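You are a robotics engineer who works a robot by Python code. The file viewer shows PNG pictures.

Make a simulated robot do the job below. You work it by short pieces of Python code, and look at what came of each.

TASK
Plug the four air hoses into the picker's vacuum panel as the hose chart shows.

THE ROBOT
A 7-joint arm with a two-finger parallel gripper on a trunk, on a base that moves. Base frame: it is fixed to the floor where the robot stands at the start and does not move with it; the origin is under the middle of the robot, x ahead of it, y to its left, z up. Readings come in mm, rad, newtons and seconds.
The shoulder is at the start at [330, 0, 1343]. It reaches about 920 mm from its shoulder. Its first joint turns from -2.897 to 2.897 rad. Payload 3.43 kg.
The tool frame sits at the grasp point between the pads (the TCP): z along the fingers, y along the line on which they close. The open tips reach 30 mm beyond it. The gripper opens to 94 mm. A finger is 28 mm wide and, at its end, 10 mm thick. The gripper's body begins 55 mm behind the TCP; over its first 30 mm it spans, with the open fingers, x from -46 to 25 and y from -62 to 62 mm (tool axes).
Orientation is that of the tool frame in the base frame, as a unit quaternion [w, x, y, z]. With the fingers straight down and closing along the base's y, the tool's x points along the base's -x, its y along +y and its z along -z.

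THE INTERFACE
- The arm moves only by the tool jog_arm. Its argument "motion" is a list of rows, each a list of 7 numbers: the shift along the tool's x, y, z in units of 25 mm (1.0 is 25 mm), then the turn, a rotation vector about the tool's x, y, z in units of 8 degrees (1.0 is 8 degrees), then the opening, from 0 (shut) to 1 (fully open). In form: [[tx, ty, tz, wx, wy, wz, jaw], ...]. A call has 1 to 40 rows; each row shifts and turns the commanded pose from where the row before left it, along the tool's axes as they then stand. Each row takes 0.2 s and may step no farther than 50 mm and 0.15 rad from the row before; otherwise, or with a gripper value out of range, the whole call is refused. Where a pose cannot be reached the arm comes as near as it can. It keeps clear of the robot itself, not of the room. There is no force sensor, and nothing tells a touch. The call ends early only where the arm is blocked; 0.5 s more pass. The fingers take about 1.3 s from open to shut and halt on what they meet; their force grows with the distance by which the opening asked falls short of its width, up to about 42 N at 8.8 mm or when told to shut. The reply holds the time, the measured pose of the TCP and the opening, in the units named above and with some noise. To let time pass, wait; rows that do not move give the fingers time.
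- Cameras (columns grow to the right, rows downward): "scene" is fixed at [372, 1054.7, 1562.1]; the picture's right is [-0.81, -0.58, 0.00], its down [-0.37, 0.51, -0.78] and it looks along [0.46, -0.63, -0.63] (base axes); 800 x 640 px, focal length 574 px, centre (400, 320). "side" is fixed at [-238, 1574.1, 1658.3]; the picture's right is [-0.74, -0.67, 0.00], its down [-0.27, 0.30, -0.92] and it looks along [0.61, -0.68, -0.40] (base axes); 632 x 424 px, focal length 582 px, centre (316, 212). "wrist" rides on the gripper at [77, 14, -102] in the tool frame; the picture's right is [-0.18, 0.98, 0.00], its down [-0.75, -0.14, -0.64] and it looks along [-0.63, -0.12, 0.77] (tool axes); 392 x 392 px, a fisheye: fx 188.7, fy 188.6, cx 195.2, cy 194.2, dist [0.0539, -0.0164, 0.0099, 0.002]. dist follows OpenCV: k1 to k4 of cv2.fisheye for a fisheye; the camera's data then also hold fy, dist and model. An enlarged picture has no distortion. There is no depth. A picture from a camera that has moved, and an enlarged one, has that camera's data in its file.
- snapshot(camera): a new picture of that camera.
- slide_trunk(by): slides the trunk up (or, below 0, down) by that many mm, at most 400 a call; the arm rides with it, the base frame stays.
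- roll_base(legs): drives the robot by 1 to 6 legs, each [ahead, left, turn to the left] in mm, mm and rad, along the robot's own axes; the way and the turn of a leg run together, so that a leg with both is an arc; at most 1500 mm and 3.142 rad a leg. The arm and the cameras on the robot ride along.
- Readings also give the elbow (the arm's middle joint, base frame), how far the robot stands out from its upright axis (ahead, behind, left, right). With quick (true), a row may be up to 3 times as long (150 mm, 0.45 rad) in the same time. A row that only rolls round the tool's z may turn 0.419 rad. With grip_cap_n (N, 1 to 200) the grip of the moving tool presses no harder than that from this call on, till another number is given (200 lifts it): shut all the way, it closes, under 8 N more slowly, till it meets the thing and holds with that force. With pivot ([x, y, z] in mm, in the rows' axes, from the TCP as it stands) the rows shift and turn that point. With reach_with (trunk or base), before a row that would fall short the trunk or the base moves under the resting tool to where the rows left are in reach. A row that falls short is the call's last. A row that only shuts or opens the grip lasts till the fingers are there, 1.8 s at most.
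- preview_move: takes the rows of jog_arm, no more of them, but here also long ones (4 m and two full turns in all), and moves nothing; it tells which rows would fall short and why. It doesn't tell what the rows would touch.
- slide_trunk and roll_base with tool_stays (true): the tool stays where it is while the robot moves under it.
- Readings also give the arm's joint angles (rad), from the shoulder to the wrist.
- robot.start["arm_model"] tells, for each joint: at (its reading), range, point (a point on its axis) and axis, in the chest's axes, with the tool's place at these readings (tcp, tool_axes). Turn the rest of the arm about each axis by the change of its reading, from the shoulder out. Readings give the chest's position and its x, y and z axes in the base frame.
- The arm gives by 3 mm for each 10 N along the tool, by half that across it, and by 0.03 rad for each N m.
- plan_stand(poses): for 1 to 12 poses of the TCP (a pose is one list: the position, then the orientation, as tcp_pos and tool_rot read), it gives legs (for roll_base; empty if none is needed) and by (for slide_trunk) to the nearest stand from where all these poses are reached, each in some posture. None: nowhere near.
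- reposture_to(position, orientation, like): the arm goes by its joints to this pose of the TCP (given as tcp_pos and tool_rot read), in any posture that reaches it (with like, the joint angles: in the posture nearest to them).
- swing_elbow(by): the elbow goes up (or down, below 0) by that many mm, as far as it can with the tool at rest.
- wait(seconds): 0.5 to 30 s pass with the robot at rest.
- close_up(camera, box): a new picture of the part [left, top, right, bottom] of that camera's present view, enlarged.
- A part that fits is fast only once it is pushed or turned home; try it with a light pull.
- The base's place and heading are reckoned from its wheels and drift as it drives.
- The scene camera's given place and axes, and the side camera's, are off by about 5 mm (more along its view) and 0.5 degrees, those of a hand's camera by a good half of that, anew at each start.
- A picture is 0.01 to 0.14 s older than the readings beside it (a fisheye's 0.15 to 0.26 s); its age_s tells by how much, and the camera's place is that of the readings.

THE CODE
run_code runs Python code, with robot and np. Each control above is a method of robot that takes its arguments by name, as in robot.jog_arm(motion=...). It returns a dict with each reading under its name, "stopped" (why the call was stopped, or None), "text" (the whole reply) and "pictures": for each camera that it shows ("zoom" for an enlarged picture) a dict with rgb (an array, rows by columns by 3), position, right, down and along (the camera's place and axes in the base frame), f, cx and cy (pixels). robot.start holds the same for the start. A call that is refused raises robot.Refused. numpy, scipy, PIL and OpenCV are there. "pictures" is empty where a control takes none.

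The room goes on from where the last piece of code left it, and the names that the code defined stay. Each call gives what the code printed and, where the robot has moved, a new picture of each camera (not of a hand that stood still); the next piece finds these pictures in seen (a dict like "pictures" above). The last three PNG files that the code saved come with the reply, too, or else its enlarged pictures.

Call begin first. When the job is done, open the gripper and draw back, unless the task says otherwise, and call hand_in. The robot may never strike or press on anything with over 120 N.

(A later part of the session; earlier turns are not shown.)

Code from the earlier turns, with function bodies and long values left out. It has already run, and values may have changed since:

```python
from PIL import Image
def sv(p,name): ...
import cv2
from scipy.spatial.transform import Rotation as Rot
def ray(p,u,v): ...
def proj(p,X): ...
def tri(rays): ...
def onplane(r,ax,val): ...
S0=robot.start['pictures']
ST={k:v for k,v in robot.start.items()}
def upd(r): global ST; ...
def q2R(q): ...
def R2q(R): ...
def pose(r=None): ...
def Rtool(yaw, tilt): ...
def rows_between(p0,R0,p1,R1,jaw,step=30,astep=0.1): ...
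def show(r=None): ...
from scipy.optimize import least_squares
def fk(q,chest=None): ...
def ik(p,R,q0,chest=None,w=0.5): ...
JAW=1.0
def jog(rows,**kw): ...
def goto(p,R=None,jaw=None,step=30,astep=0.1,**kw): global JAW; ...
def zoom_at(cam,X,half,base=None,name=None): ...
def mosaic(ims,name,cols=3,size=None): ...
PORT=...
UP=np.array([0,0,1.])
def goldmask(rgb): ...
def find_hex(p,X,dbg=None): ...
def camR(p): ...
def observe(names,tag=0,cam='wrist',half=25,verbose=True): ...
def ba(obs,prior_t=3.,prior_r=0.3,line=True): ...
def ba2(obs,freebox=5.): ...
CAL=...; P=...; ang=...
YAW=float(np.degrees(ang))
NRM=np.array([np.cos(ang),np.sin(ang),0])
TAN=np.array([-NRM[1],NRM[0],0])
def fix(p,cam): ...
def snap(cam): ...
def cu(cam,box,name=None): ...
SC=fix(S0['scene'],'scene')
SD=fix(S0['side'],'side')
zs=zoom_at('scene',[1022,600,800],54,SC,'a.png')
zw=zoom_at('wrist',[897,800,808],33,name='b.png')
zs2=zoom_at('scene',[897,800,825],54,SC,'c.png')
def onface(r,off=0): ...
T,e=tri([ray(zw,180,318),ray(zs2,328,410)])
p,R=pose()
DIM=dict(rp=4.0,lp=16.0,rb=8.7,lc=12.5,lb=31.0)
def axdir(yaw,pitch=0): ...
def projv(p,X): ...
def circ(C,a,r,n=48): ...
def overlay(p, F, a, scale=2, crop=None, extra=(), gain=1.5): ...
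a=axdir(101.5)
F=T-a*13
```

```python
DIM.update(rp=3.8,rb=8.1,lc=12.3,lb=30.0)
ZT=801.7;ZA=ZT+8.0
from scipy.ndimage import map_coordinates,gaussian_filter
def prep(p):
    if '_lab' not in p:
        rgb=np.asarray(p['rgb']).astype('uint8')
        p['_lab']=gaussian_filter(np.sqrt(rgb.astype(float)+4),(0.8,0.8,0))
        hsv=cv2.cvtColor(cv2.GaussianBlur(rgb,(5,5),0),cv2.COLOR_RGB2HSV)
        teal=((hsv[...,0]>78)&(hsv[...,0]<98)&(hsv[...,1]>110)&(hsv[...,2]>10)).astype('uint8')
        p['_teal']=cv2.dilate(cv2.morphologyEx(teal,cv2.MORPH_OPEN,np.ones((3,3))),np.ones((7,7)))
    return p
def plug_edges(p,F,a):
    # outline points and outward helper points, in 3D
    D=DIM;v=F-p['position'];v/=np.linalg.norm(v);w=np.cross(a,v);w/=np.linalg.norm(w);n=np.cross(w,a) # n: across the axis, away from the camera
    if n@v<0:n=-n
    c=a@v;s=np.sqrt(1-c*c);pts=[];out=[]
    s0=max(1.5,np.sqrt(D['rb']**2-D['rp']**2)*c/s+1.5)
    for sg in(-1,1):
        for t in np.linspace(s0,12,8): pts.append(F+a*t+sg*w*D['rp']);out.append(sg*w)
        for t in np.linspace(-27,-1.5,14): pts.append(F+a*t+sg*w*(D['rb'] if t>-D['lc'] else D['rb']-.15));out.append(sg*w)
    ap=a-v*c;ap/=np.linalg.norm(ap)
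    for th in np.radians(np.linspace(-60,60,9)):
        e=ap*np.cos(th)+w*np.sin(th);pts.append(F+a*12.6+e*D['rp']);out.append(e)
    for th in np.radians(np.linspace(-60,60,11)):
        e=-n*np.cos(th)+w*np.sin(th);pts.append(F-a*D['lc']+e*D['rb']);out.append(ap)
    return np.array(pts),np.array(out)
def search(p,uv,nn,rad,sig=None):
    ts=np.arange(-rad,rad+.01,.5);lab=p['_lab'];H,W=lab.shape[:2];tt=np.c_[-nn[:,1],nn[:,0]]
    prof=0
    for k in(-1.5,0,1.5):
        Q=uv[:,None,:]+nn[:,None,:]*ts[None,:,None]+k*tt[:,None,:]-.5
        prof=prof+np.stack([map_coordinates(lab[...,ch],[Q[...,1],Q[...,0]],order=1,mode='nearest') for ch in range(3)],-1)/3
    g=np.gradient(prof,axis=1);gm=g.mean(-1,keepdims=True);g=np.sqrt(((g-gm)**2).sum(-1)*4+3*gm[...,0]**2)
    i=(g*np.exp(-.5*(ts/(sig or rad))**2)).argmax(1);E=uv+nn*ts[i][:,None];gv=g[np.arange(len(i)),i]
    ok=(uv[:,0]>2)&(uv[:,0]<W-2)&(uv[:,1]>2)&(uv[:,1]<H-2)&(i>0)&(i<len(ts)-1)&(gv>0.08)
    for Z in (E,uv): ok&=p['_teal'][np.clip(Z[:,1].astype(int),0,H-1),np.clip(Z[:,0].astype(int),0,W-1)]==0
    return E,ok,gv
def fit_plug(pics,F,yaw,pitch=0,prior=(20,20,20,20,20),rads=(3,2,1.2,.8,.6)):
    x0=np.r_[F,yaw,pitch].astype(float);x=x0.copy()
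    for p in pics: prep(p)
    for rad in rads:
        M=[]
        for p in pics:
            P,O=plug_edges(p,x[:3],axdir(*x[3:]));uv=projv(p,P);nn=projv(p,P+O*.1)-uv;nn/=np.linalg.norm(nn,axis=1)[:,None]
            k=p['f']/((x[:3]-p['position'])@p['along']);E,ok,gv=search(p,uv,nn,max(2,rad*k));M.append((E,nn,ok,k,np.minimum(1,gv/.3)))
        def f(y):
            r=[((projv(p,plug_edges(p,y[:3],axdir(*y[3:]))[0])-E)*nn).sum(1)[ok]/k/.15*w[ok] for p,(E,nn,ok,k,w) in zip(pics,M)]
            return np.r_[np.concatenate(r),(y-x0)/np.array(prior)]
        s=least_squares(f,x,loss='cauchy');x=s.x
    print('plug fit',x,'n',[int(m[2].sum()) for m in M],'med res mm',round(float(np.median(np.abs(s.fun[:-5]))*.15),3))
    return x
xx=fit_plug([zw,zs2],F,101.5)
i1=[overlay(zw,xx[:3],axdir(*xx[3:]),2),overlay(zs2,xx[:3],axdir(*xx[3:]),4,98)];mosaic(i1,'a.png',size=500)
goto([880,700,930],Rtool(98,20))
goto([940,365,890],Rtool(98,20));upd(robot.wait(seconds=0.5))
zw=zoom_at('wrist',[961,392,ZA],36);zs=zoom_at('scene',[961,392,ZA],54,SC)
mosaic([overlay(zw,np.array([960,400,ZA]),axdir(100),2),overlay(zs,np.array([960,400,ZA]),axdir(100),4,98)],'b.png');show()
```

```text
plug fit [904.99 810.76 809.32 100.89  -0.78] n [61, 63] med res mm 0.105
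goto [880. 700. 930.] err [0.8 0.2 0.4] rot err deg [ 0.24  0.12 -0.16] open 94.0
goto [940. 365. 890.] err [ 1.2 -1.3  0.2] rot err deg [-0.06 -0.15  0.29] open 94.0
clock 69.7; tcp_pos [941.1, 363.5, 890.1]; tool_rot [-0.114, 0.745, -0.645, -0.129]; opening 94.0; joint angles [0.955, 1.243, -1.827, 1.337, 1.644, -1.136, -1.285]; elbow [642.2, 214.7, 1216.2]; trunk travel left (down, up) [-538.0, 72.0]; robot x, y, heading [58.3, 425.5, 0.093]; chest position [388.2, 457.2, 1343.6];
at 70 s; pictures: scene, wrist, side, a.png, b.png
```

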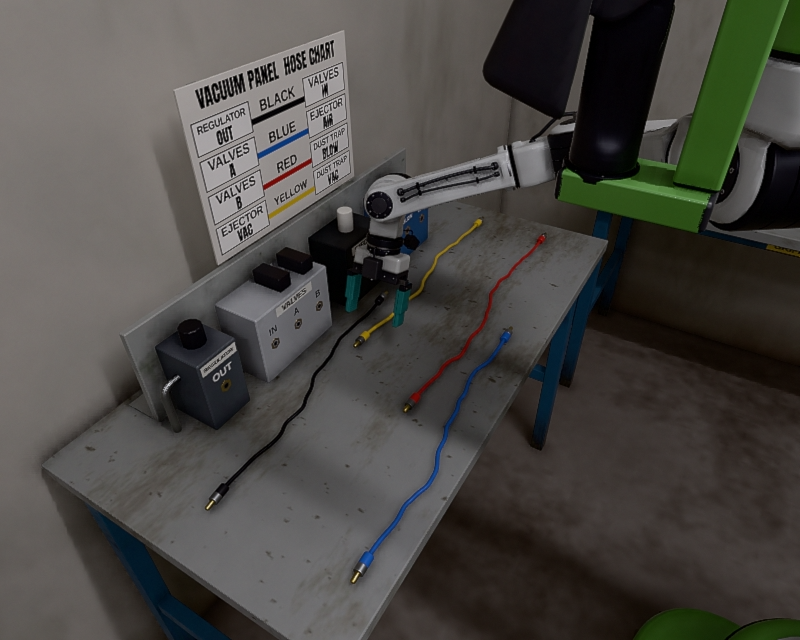

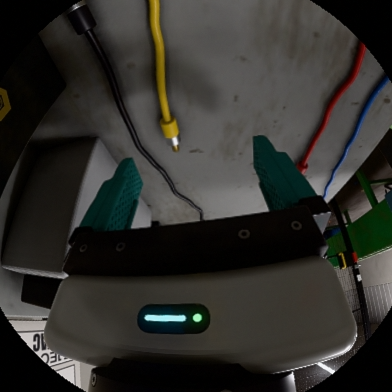

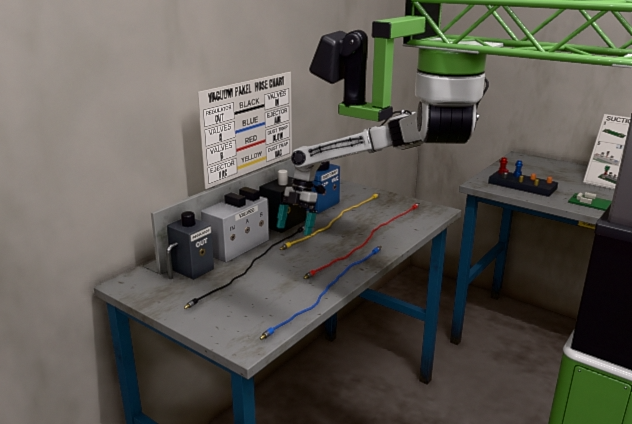

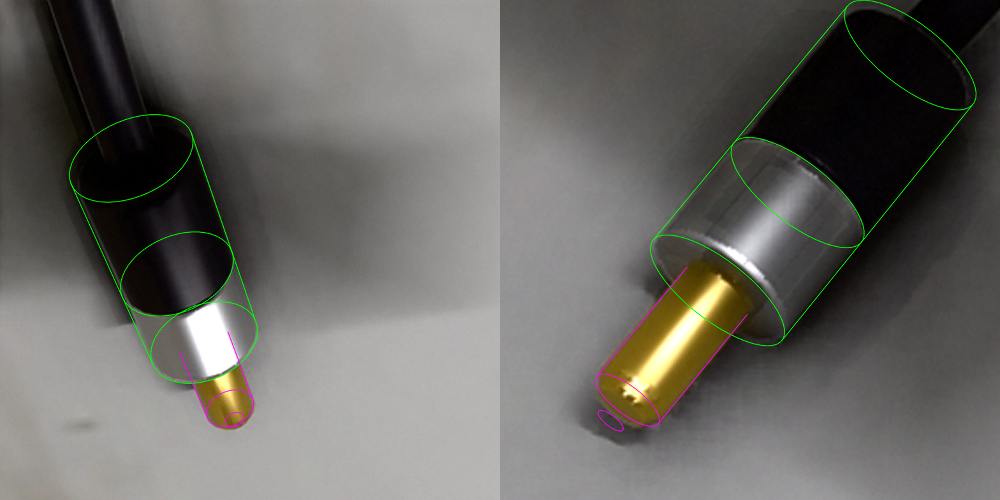

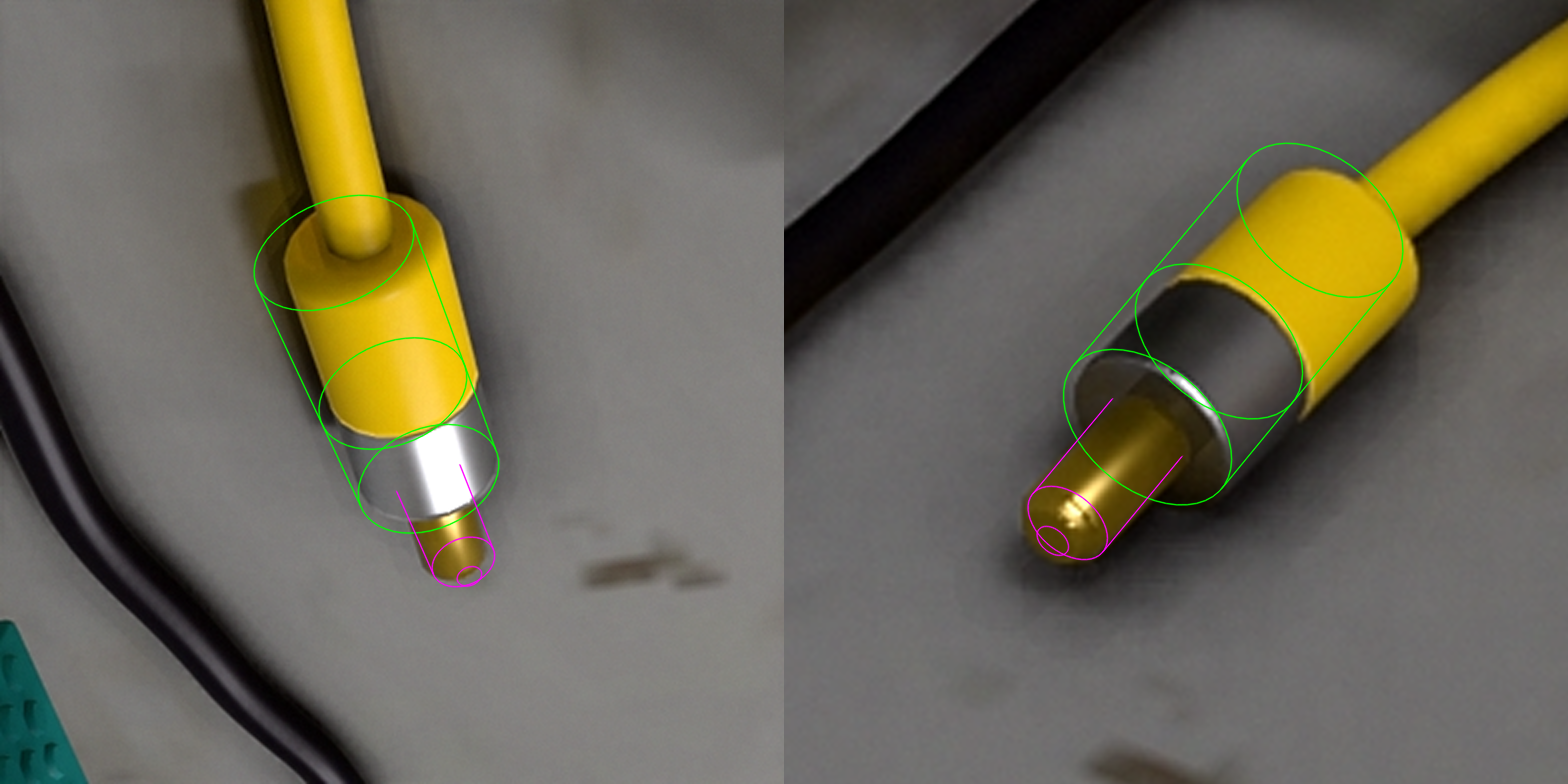

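```python
TILT=20
def showfit(pics,x,name,extra=()):
    ims=[]
    for p in pics:
        k=p['f']/((x[:3]-p['position'])@p['along']);c=int(min(196,34*k));s=max(2,int(round(330/c)))
        ims.append(overlay(p,x[:3],axdir(*x[3:5]),s,c,extra=extra))
    mosaic(ims,name,size=600)
def grasp_pose(x):
    a=axdir(x[3]);p=x[:3]-26.5*a;p[2]=ZT+34.0
    return p,Rtool(x[3],TILT)
def rel(d,dR=None,jaw=None,step=10,astep=0.05,hold=0,**kw):
    # shift by d (base axes) and turn by dR (base axes) from the commanded pose
    global JAW
    if jaw is not None: JAW=jaw
    p0,R0=pose();R1=R0 if dR is None else dR@R0
    r=jog(rows_between(p0,R0,p0+np.array(d,float),R1,JAW,step,astep)+[[0,0,0,0,0,0,JAW]]*hold,**kw)
    print('rel',np.array(d,float),'moved',pose()[0]-p0,'now',pose()[0],'open',ST['opening']);return r
xx=fit_plug([zw,zs],[960,399,ZA],95);showfit([zw,zs],xx,'a.png')
pg,Rg=grasp_pose(xx)
goto(pg+[0,0,22],Rg,jaw=0.37,step=15);upd(robot.wait(seconds=1))
zw=zoom_at('wrist',xx[:3]-axdir(xx[3])*5,45);zs=zoom_at('scene',xx[:3]+[0,0,15],54,SC)
xx=fit_plug([zw,zs],xx[:3],xx[3]);showfit([zw,zs],xx,'b.png');print(grasp_pose(xx)[0]);show()
```

```text
plug fit [960.01 399.85 808.3   94.94  -0.42] n [61, 64] med res mm 0.045
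goto [962.3  373.45 857.7 ] err [-0.4   0.65  0.5 ] rot err deg [-0.12  0.11  0.01] open 35.0
plug fit [959.68 400.02 808.69  98.41   4.08] n [42, 64] med res mm 0.047
[963.56 373.81 835.7 ]
clock 71.8; tcp_pos [962.0, 374.0, 858.4]; tool_rot [-0.117, 0.726, -0.666, -0.127]; opening 35.0; joint angles [0.853, 1.18, -1.794, 1.159, 1.641, -1.108, -1.306]; elbow [658.3, 248.2, 1195.1]; trunk travel left (down, up) [-538.0, 72.0]; robot x, y, heading [58.3, 425.5, 0.093]; chest position [388.2, 457.2, 1343.6];
at 72 s; pictures: scene, wrist, side, a.png, b.png
```

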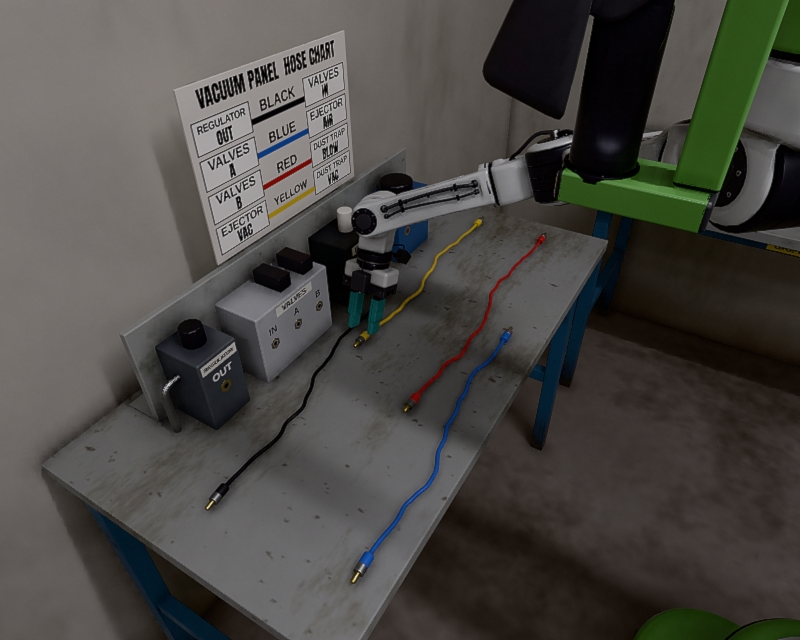

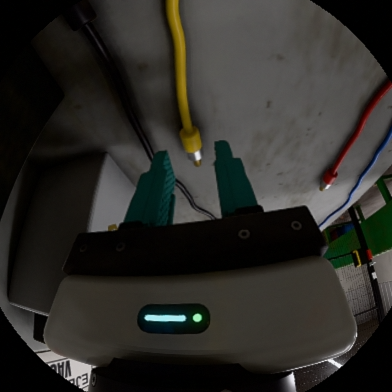

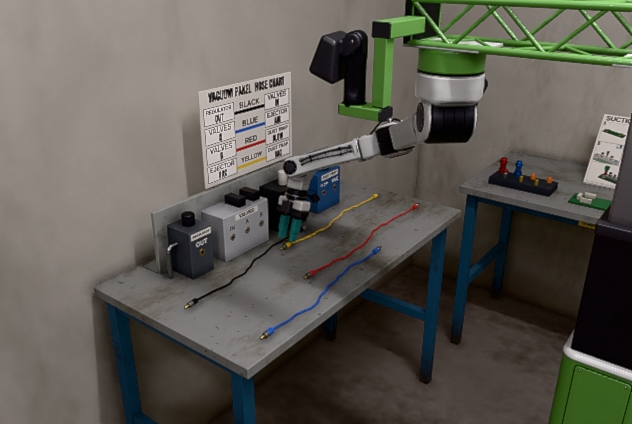

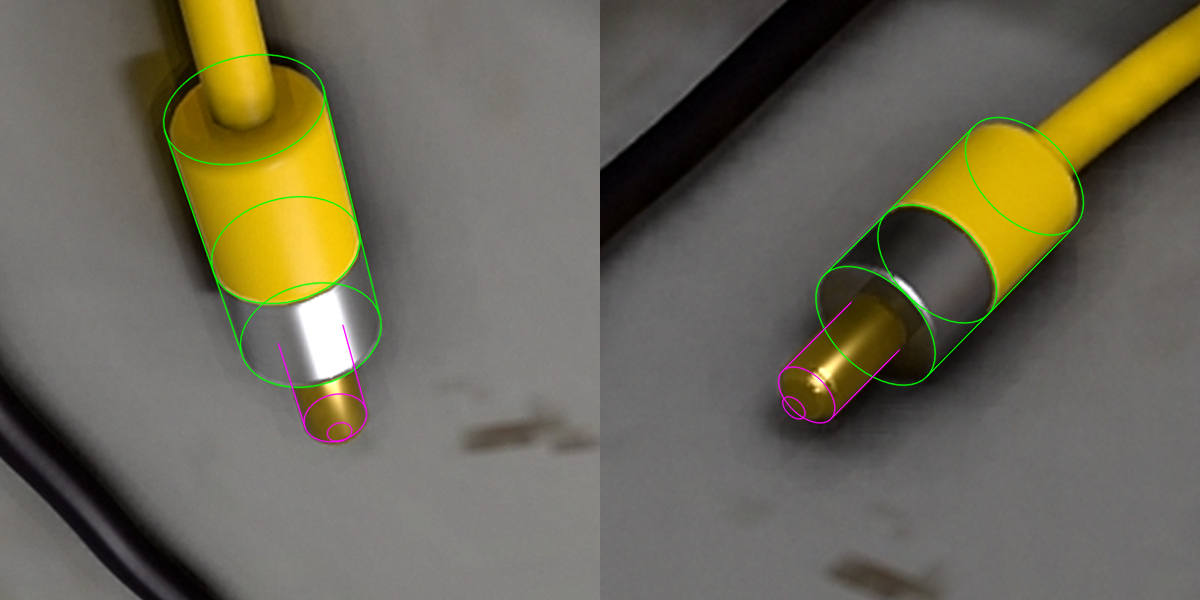

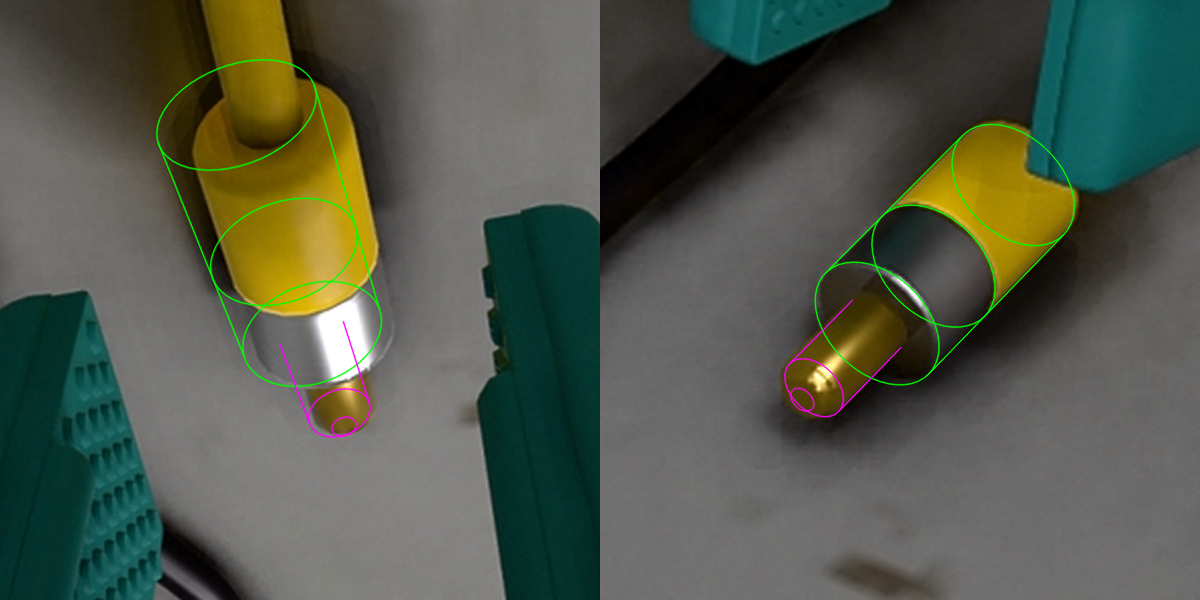

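```python
ZT=801.0;ZA=ZT+8
def fit_table(p,F,yaw,wide=True):
    best=None;F=np.array(F,float);F[2]=ZA
    return fit_plug([p],F,yaw,0,prior=(20,20,.05,20,.1),rads=(4,3,2,1.2,.8,.6) if wide else (2,1.2,.8,.6))
xw=fit_table(zw,[959,399.5,ZA],95);xs=fit_table(zs,[959,399.5,ZA],95)
mosaic([overlay(zw,xw[:3],axdir(xw[3]),2),overlay(zs,xs[:3],axdir(xs[3]),4,98)],'a.png',size=500)
pg,Rg=grasp_pose(xw);print(pg)
rel(pg-pose()[0],step=6);upd(robot.wait(seconds=.5))
zs=zoom_at('scene',xw[:3]+[0,0,10],54,SC,'b.png');zw=zoom_at('wrist',xw[:3]-axdir(xw[3])*5,45,name='c.png');show()
```

```text
plug fit [958.33 399.88 809.    94.89  -0.07] n [63] med res mm 0.1
plug fit [959.47 400.38 809.    95.37   0.04] n [64] med res mm 0.115
[960.59 373.47 835.  ]
rel [ -1.41  -0.53 -23.4 ] moved [ -1.9  -1.5 -24.1] now [960.1 372.5 834.3] open 35.0
clock 73.6; tcp_pos [960.0, 372.4, 834.2]; tool_rot [-0.116, 0.726, -0.666, -0.128]; opening 35.0; joint angles [0.824, 1.152, -1.808, 1.086, 1.655, -1.079, -1.354]; elbow [662.3, 261.2, 1184.8]; trunk travel left (down, up) [-538.0, 72.0]; robot x, y, heading [58.3, 425.5, 0.093]; chest position [388.2, 457.2, 1343.2];
at 74 s; pictures: scene, wrist, side, a.png, b.png, c.png
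```

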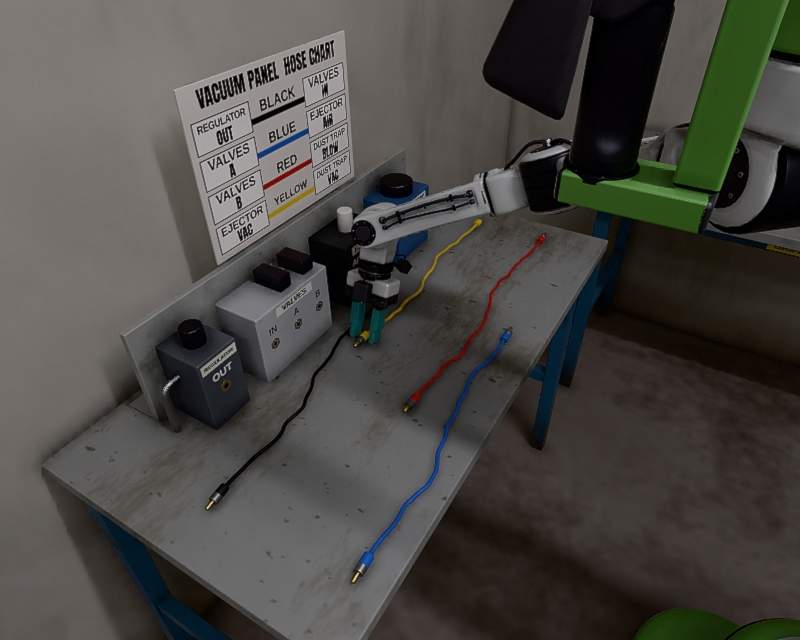

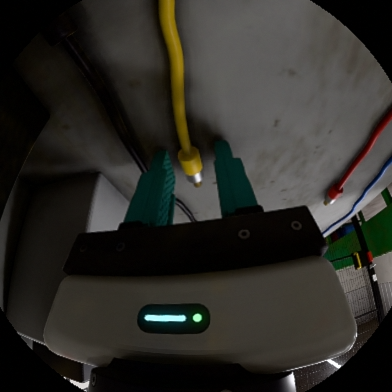

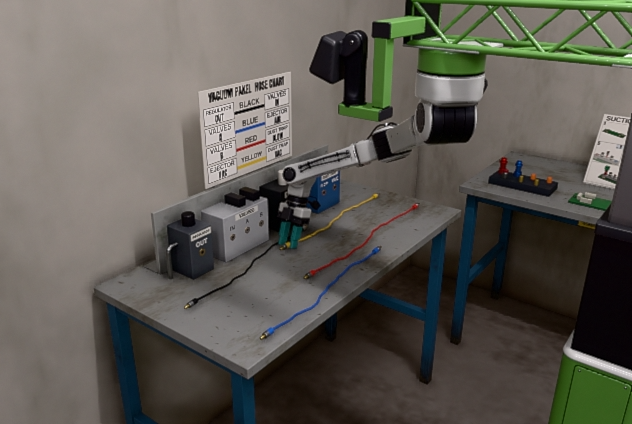

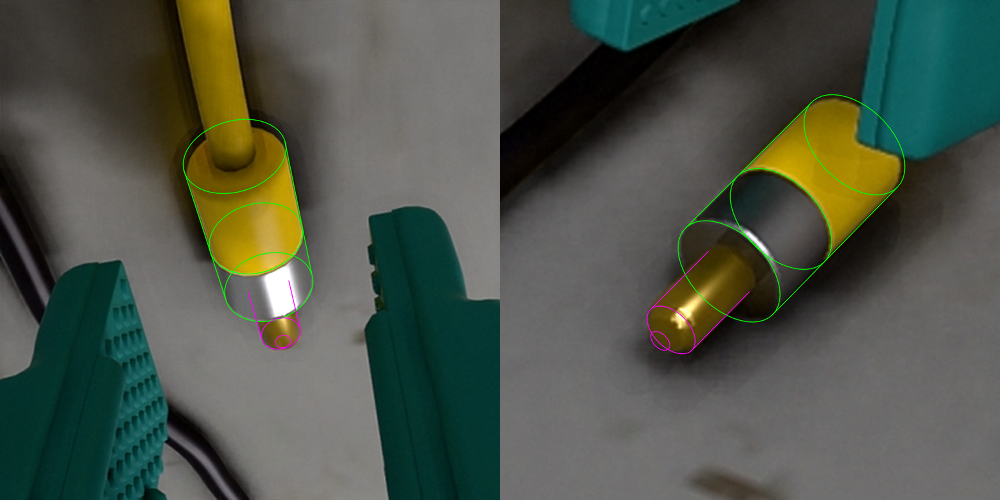

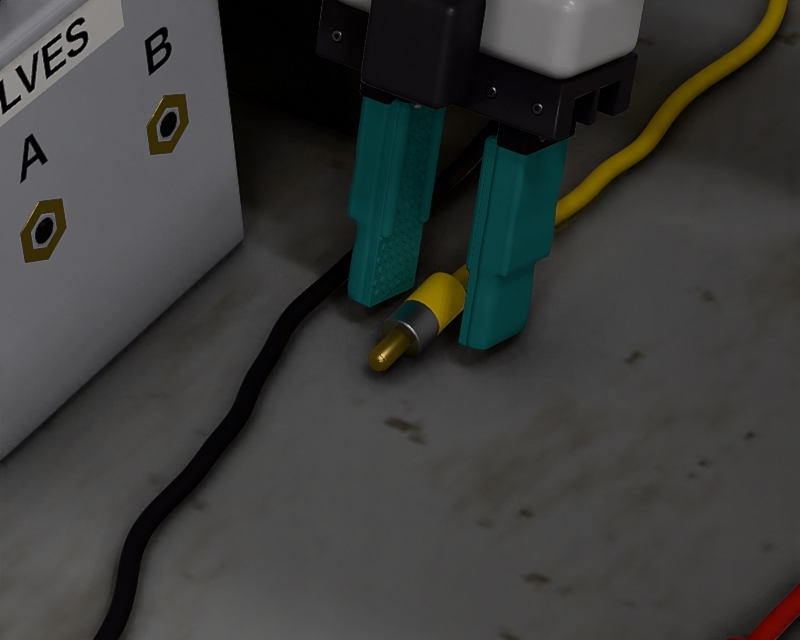

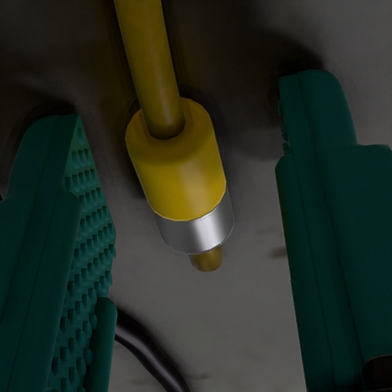

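```python
def grip(j,n=1):
    global JAW
    JAW=j;r=jog([[0,0,0,0,0,0,j]]*n);upd(robot.wait(seconds=.5));print('opening',ST['opening'],ST['tcp_pos']);return r
grip(0.0)
rel([-10,0,35],step=8);upd(robot.wait(seconds=.5))
def nominal_inhand():
    p,R=pose();t=np.radians(TILT)
    a_t=np.array([-np.cos(t),0,np.sin(t)]);u_t=np.array([-np.sin(t),0,-np.cos(t)])
    F=p+R@(26.5*a_t-26*u_t);a=R@a_t
    return np.r_[F,np.degrees(np.arctan2(a[1],a[0])),np.degrees(np.arcsin(a[2]))]
xn=nominal_inhand();print(xn)
zw=zoom_at('wrist',xn[:3]-axdir(xn[3])*5,40);zs=zoom_at('scene',xn[:3],54,SC)
xx=fit_plug([zw,zs],xn[:3],xn[3],xn[4]);showfit([zw,zs],xx,'a.png')
```

```text
opening 14.5 [960.3, 372.3, 834.1]
rel [-10.   0.  35.] moved [-9.4 -0.1 35.7] now [950.9 372.2 869.8] open 14.5
[948.76 398.85 843.65  94.96  -0.11]
plug fit [947.86 401.15 844.46  98.07   5.54] n [17, 33] med res mm 0.032
at 77 s; pictures: scene, wrist, side, a.png
```

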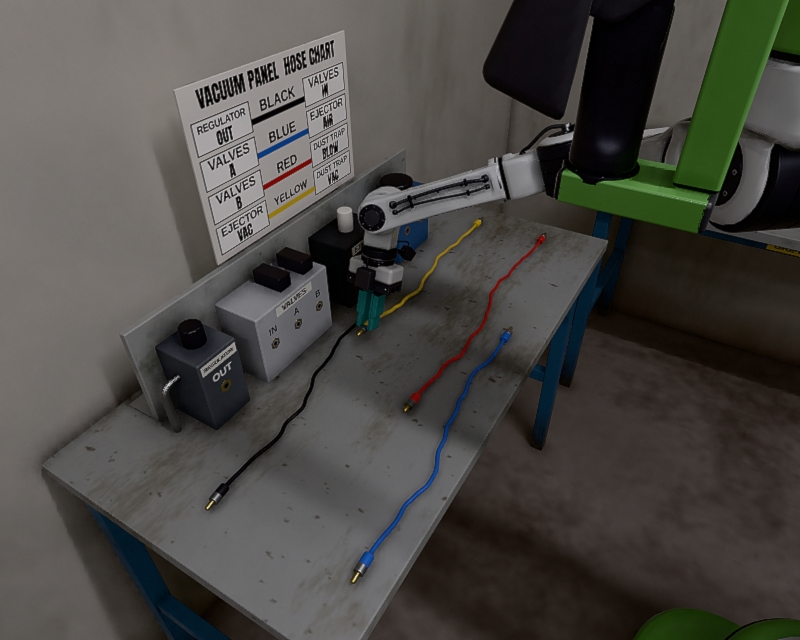

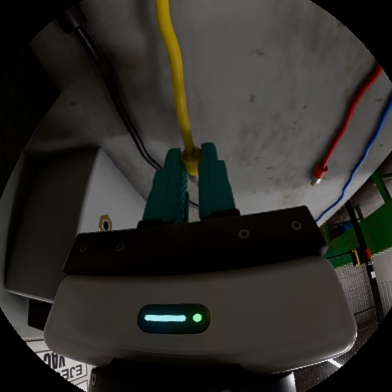

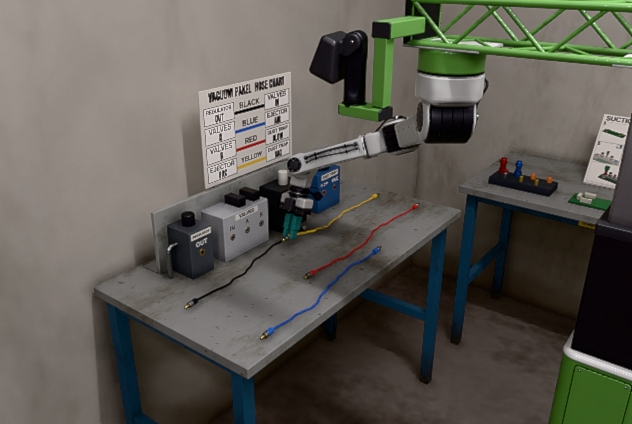

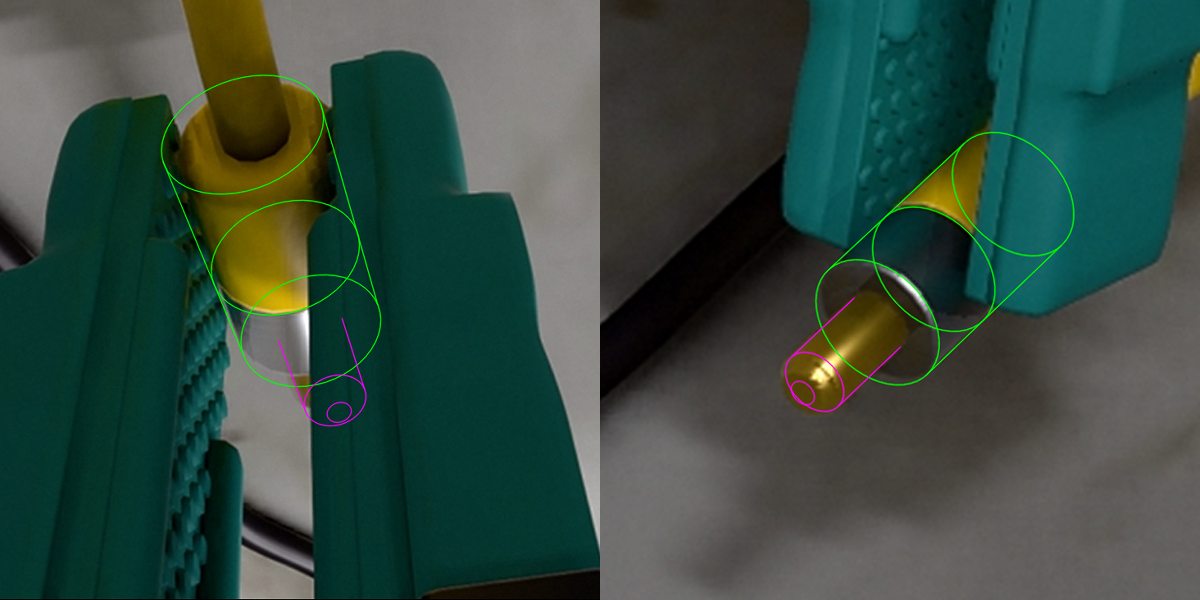

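```python
def port_tcp(n,gap): # gap: pin tip to face
    return PORT[n]-NRM*(26.5+16+gap)+UP*26
goto([915,330,905],Rtool(70,TILT),step=15,astep=.07)
goto([930,235,905],Rtool(YAW,TILT),step=15,astep=.07)
goto(port_tcp('VAC',18),Rtool(YAW,TILT),step=12);upd(robot.wait(seconds=1))
xn=nominal_inhand();print(xn)
zw=zoom_at('wrist',xn[:3]+axdir(xn[3])*5,40);zs=zoom_at('scene',xn[:3]+NRM*10,54,SC);zd=zoom_at('side',xn[:3]+NRM*10,36,SD)
def hexpts(n,r=11.55,c=None):
    t=np.radians(np.arange(7)*60+90);c=PORT[n] if c is None else c
    return c+r*(np.outer(np.cos(t),TAN)+np.outer(np.sin(t),UP))
def showfit(pics,x,name,extra=(),half=46):
    ims=[]
    for p in pics:
        k=p['f']/((x[:3]-p['position'])@p['along']);c=int(min(196,half*k));s=max(2,int(round(330/c)))
        ims.append(overlay(p,x[:3],axdir(*x[3:5]),s,c,extra=extra))
    mosaic(ims,name,size=600)
showfit([zw,zs,zd],xn,'a.png',[hexpts('VAC'),circ(PORT['VAC'],NRM,4.2)]);show()
```

```text
goto [915. 330. 905.] err [-0.6  0.   1. ] rot err deg [-0.12  0.12 -0.25] open 14.6
goto [930. 235. 905.] err [ 1.1 -0.7 -2.5] rot err deg [0.21 0.18 0.33] open 14.6
goto [997.4  209.74 901.59] err [-0.1  -0.14  1.61] rot err deg [-0.06 -0.17 -0.07] open 14.6
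[1024.08  211.74  876.78    4.88    0.17]
clock 85.3; tcp_pos [997.6, 209.5, 902.7]; tool_rot [0.175, -0.042, 0.984, 0.007]; opening 14.6; joint angles [1.112, 1.19, -1.791, 1.297, 1.127, -0.937, 0.337]; elbow [598.9, 183.7, 1198.0]; trunk travel left (down, up) [-538.0, 72.0]; robot x, y, heading [58.3, 425.5, 0.093]; chest position [388.4, 457.0, 1341.6];
at 85 s; pictures: scene, wrist, side, a.png
```

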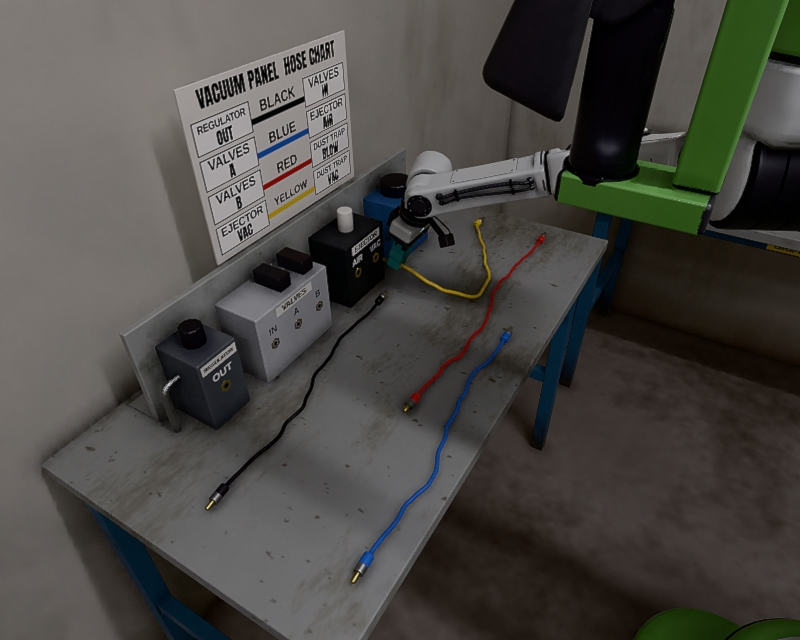

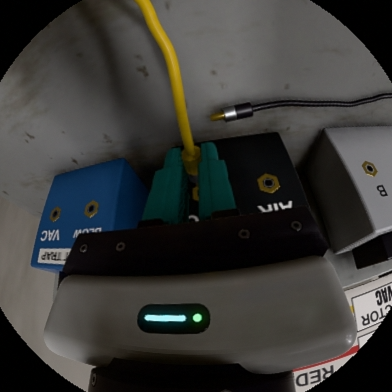

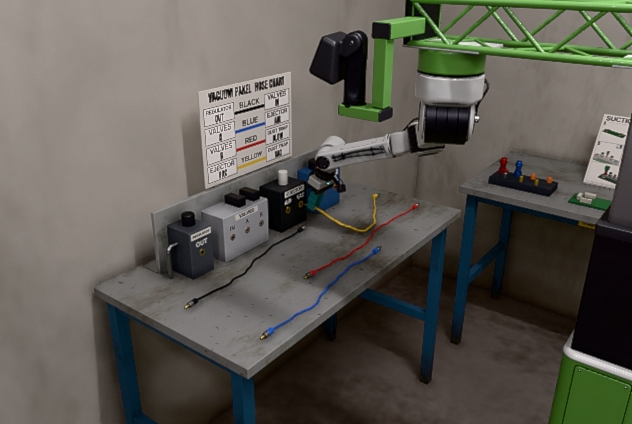

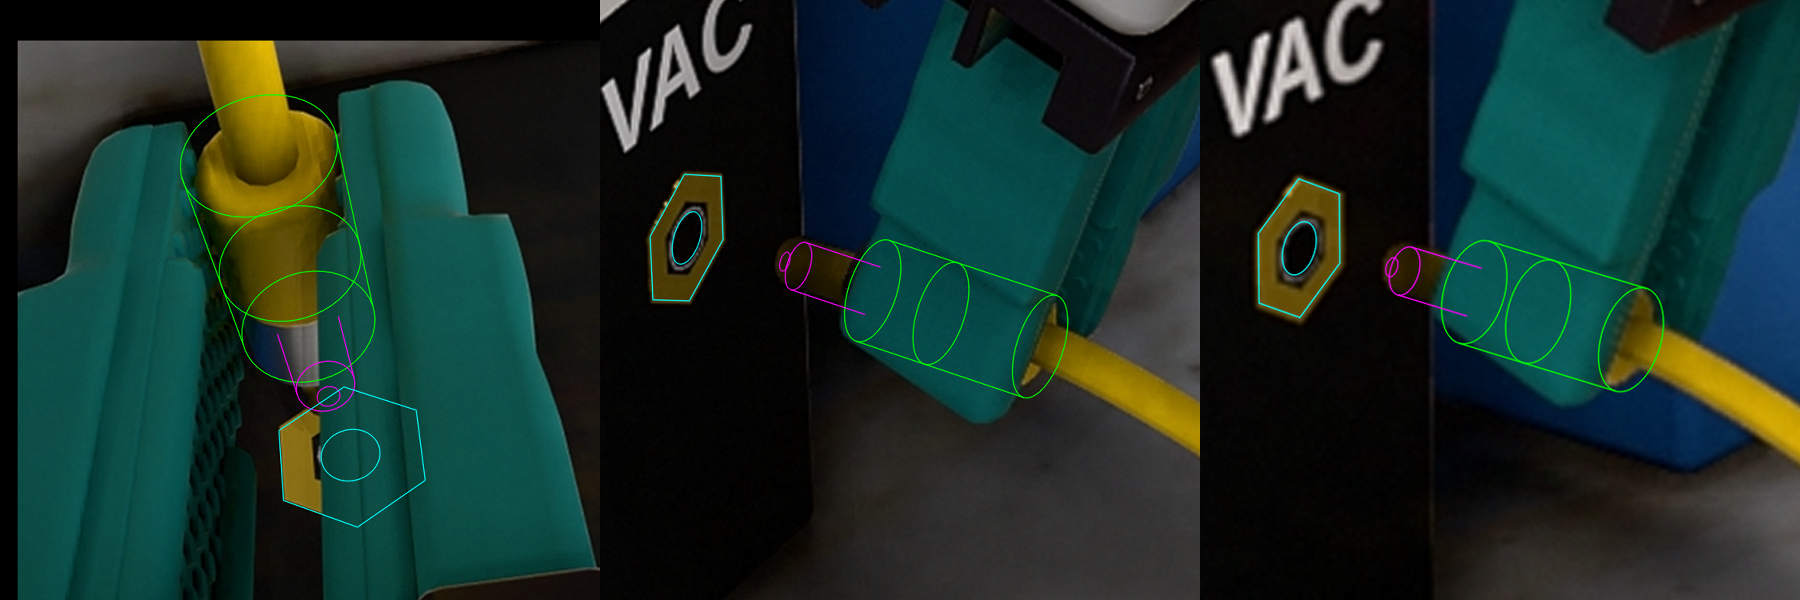

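```python
def hex_edges(n,r):
    V=hexpts(n,r);P=[];O=[]
    for i in range(6):
        m=(V[i]+V[i+1])/2-PORT[n];m/=np.linalg.norm(m)
        for t in np.linspace(.18,.82,5): P.append(V[i]*(1-t)+V[i+1]*t);O.append(m)
    return np.array(P),np.array(O)
def shifted(p,d):
    q=dict(p);q['position']=p['position']+d;return q
def fit_hex(items,sig=1.5,rads=(2.5,1.5,.8,.6),d0=(0,0,0)):
    # items: (picture, port); returns the camera shift that puts the ports on their places
    d=np.array(d0,float);r=11.6
    for p,n in items: prep(p)
    for rad in rads:
        M=[]
        for p,n in items:
            q=shifted(p,d);P,O=hex_edges(n,r);uv=projv(q,P);nn=projv(q,P+O*.1)-uv
            Tn=projv(q,P+np.cross(NRM,O)*.1)-uv;n2=np.c_[-Tn[:,1],Tn[:,0]];n2/=np.linalg.norm(n2,axis=1)[:,None];n2*=np.sign((n2*nn).sum(1))[:,None]
            k=p['f']/((PORT[n]-p['position'])@p['along'])
            if '_gold' not in p:
                rgb=np.asarray(p['rgb']).astype(float);g=np.clip(np.minimum(rgb[...,0],rgb[...,1]*1.3)-rgb[...,2],0,None)
                p['_gold']=gaussian_filter(g,.8)
            R_=max(2.5,rad*k);ts=np.arange(-R_,R_+.01,.25);Q=uv[:,None,:]+n2[:,None,:]*ts[None,:,None]-.5
            pr=map_coordinates(p['_gold'],[Q[...,1],Q[...,0]],order=1,mode='nearest');g=-gaussian_filter(np.gradient(pr,axis=1),(0,2))
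            i=g.argmax(1);E=uv+n2*ts[i][:,None];gv=g[np.arange(len(i)),i];H,W=p['_gold'].shape
            ok=(gv>.45*np.percentile(gv,90))&(gv>.6)&(i>0)&(i<len(ts)-1)&(uv[:,0]>2)&(uv[:,0]<W-2)&(uv[:,1]>2)&(uv[:,1]<H-2)
            ok&=p['_teal'][np.clip(E[:,1].astype(int),0,H-1),np.clip(E[:,0].astype(int),0,W-1)]==0
            M.append((E,n2,ok,k))
        def f(y):
            rr=[((projv(shifted(p,y[:3]),hex_edges(n,y[3])[0])-E)*n2).sum(1)[ok]/k/.15 for (p,n),(E,n2,ok,k) in zip(items,M)]
            return np.r_[np.concatenate(rr),(y[:3]-d0)/sig,(y[3]-11.6)/.05]
        s=least_squares(f,np.r_[d,r],loss='soft_l1');d,r=s.x[:3],s.x[3]
    print('hex fit',[n for p,n in items],'shift',d,'r',round(r,2),'n',[int(m[2].sum()) for m in M],'med',round(float(np.median(np.abs(s.fun[:-4]))*.15),3))
    return d
def fit_inhand(pics,xn,prior=(1.5,.6,1.5,.6,2.),rads=(1.5,1,.7,.5)):
    a=axdir(xn[3]);B=np.array([a,np.cross(UP,a),UP]);x=xn.copy()
    for p in pics: prep(p)
    for rad in rads:
        M=[]
        for p in pics:
            P,O=plug_edges(p,x[:3],axdir(*x[3:]));uv=projv(p,P);nn=projv(p,P+O*.1)-uv;nn/=np.linalg.norm(nn,axis=1)[:,None]
            k=p['f']/((x[:3]-p['position'])@p['along']);E,ok,gv=search(p,uv,nn,max(2,rad*k));M.append((E,nn,ok,k,np.minimum(1,gv/.2)))
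        def f(y):
            r=[((projv(p,plug_edges(p,y[:3],axdir(*y[3:]))[0])-E)*nn).sum(1)[ok]/k/.25*w[ok] for p,(E,nn,ok,k,w) in zip(pics,M)]
            r=np.concatenate(r);r=np.sign(r)*np.sqrt(np.log1p(r*r))
            return np.r_[r,np.r_[B@(y[:3]-xn[:3]),y[3:]-xn[3:]]/np.array(prior)]
        s=least_squares(f,x);x=s.x
    print('in-hand fit: change (fwd,left,up,yaw,pitch)',np.r_[B@(x[:3]-xn[:3]),x[3:]-xn[3:]],'n',[int(m[2].sum()) for m in M])
    return x
def measure(n,others=(),name='a.png',xoff=np.zeros(5),d0=(0,0,0),fitrads=(1.5,1,.7,.5)):
    xn=nominal_inhand();b=snap('wrist')
    a=axdir(xn[3]);xn[:3]+=np.array([a,np.cross(UP,a),UP]).T@xoff[:3];xn[3:]+=xoff[3:]
    zw=zoom_at('wrist',xn[:3]+a*5,36,b);items=[(zw,n)]+[(zoom_at('wrist',PORT[o],25,b),o) for o in others]
    zs=zoom_at('scene',PORT[n]-NRM*20,54,SC)
    dw=fit_hex(items,d0=d0);ds=fit_hex([(zs,n)],sig=.7)
    zw=shifted(zw,dw);zs=shifted(zs,ds);xn[:3]+=dw
    x=fit_inhand([zw,zs],xn,rads=fitrads)
    tip=x[:3]+axdir(*x[3:])*13-PORT[n]
    off=np.array([tip@NRM+3,tip@TAN,tip[2]])
    print('tip rel. to port (in,left,up)',off,'yaw',round(x[3]-YAW,2),'pitch',round(x[4],2),'body gap',round(-(x[:3]-PORT[n])@NRM,1))
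    showfit([zw,zs],x,name,[hexpts(n),circ(PORT[n],NRM,4.2)],half=42)
    return off,x,zw,zs
off,x,zw,zs=measure('VAC',['AIR','BLOW','B'])
```

```text
hex fit ['VAC', 'AIR', 'BLOW', 'B'] shift [ 0.32 -0.31  0.07] r 11.96 n [9, 30, 30, 30] med 0.126
hex fit ['VAC'] shift [-0.03 -0.14 -0.04] r 12.09 n [30] med 0.091
in-hand fit: change (fwd,left,up,yaw,pitch) [-0.29  0.99  1.19  0.61  0.86] n [20, 24]
tip rel. to port (in,left,up) [-17.74   0.39   2.68] yaw 0.43 pitch 1.03 body gap 33.7
at 85 s; pictures: a.png
```

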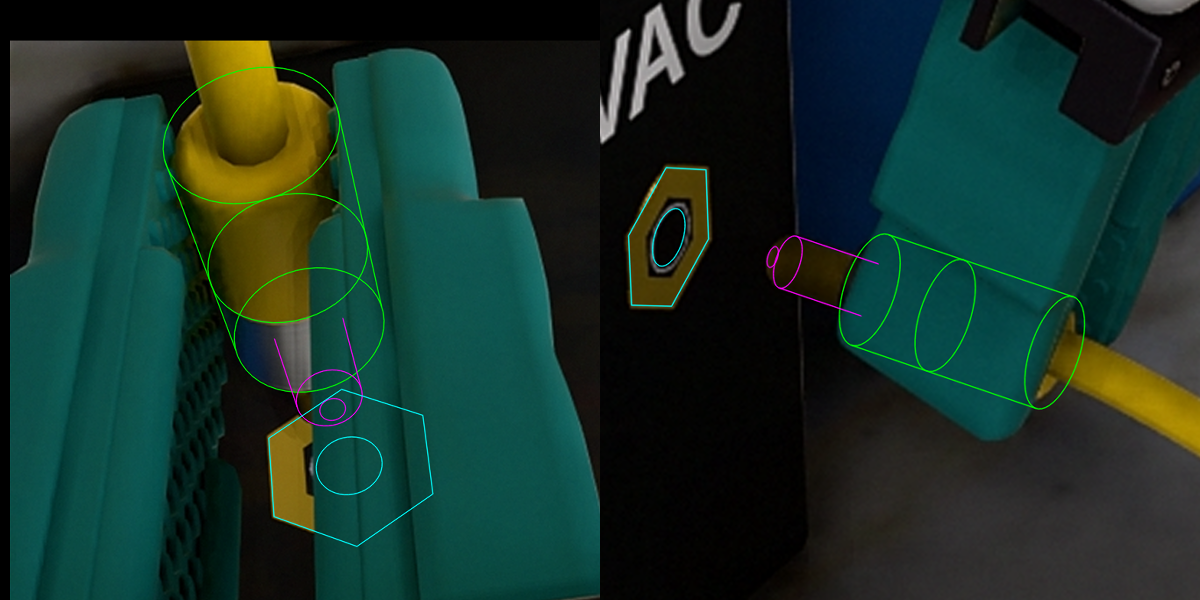

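```python
def prel(i=0,l=0,u=0,**kw): return rel(NRM*i+TAN*l+UP*u,**kw)
prel(13.5,-0.3,-2.3,step=5);upd(robot.wait(seconds=.7))
off,x,zw,zs=measure('VAC',['AIR','BLOW','B'],xoff=np.array([0,.8,.8,0,0]))
def bright(p,X,half,size=600,g=.55):
    k=p['f']/((X-p['position'])@p['along']);c=projv(p,X)[0];h=half*k;s=size/(2*h)
    M=np.array([[s,0,-(c[0]-h-.5)*s-.5],[0,s,-(c[1]-h-.5)*s-.5]])
    im=cv2.warpAffine(np.asarray(p['rgb']).astype('uint8'),M,(size,size),flags=cv2.INTER_CUBIC)
    return (255*(im/255.)**g).astype('uint8')
zd=zoom_at('side',PORT['VAC']-NRM*20,36,SD)
mosaic([bright(p,PORT['VAC']-NRM*10,24) for p in (zw,zs,zd)],'b.png')
```

```text
rel [13.47  0.89 -2.3 ] moved [12.1  3.5 -1.7] now [1009.7  213.   901. ] open 14.6
hex fit ['VAC', 'AIR', 'BLOW', 'B'] shift [0.33 0.29 0.05] r 11.92 n [9, 30, 30, 27] med 0.181
hex fit ['VAC'] shift [-0.03 -0.14 -0.04] r 12.05 n [27] med 0.004
in-hand fit: change (fwd,left,up,yaw,pitch) [ 0.02 -0.96  0.45  0.68  0.62] n [16, 25]
tip rel. to port (in,left,up) [-5.46  1.8   1.08] yaw 0.5 pitch 0.79 body gap 21.5
at 87 s; pictures: scene, wrist, side, a.png, b.png
```

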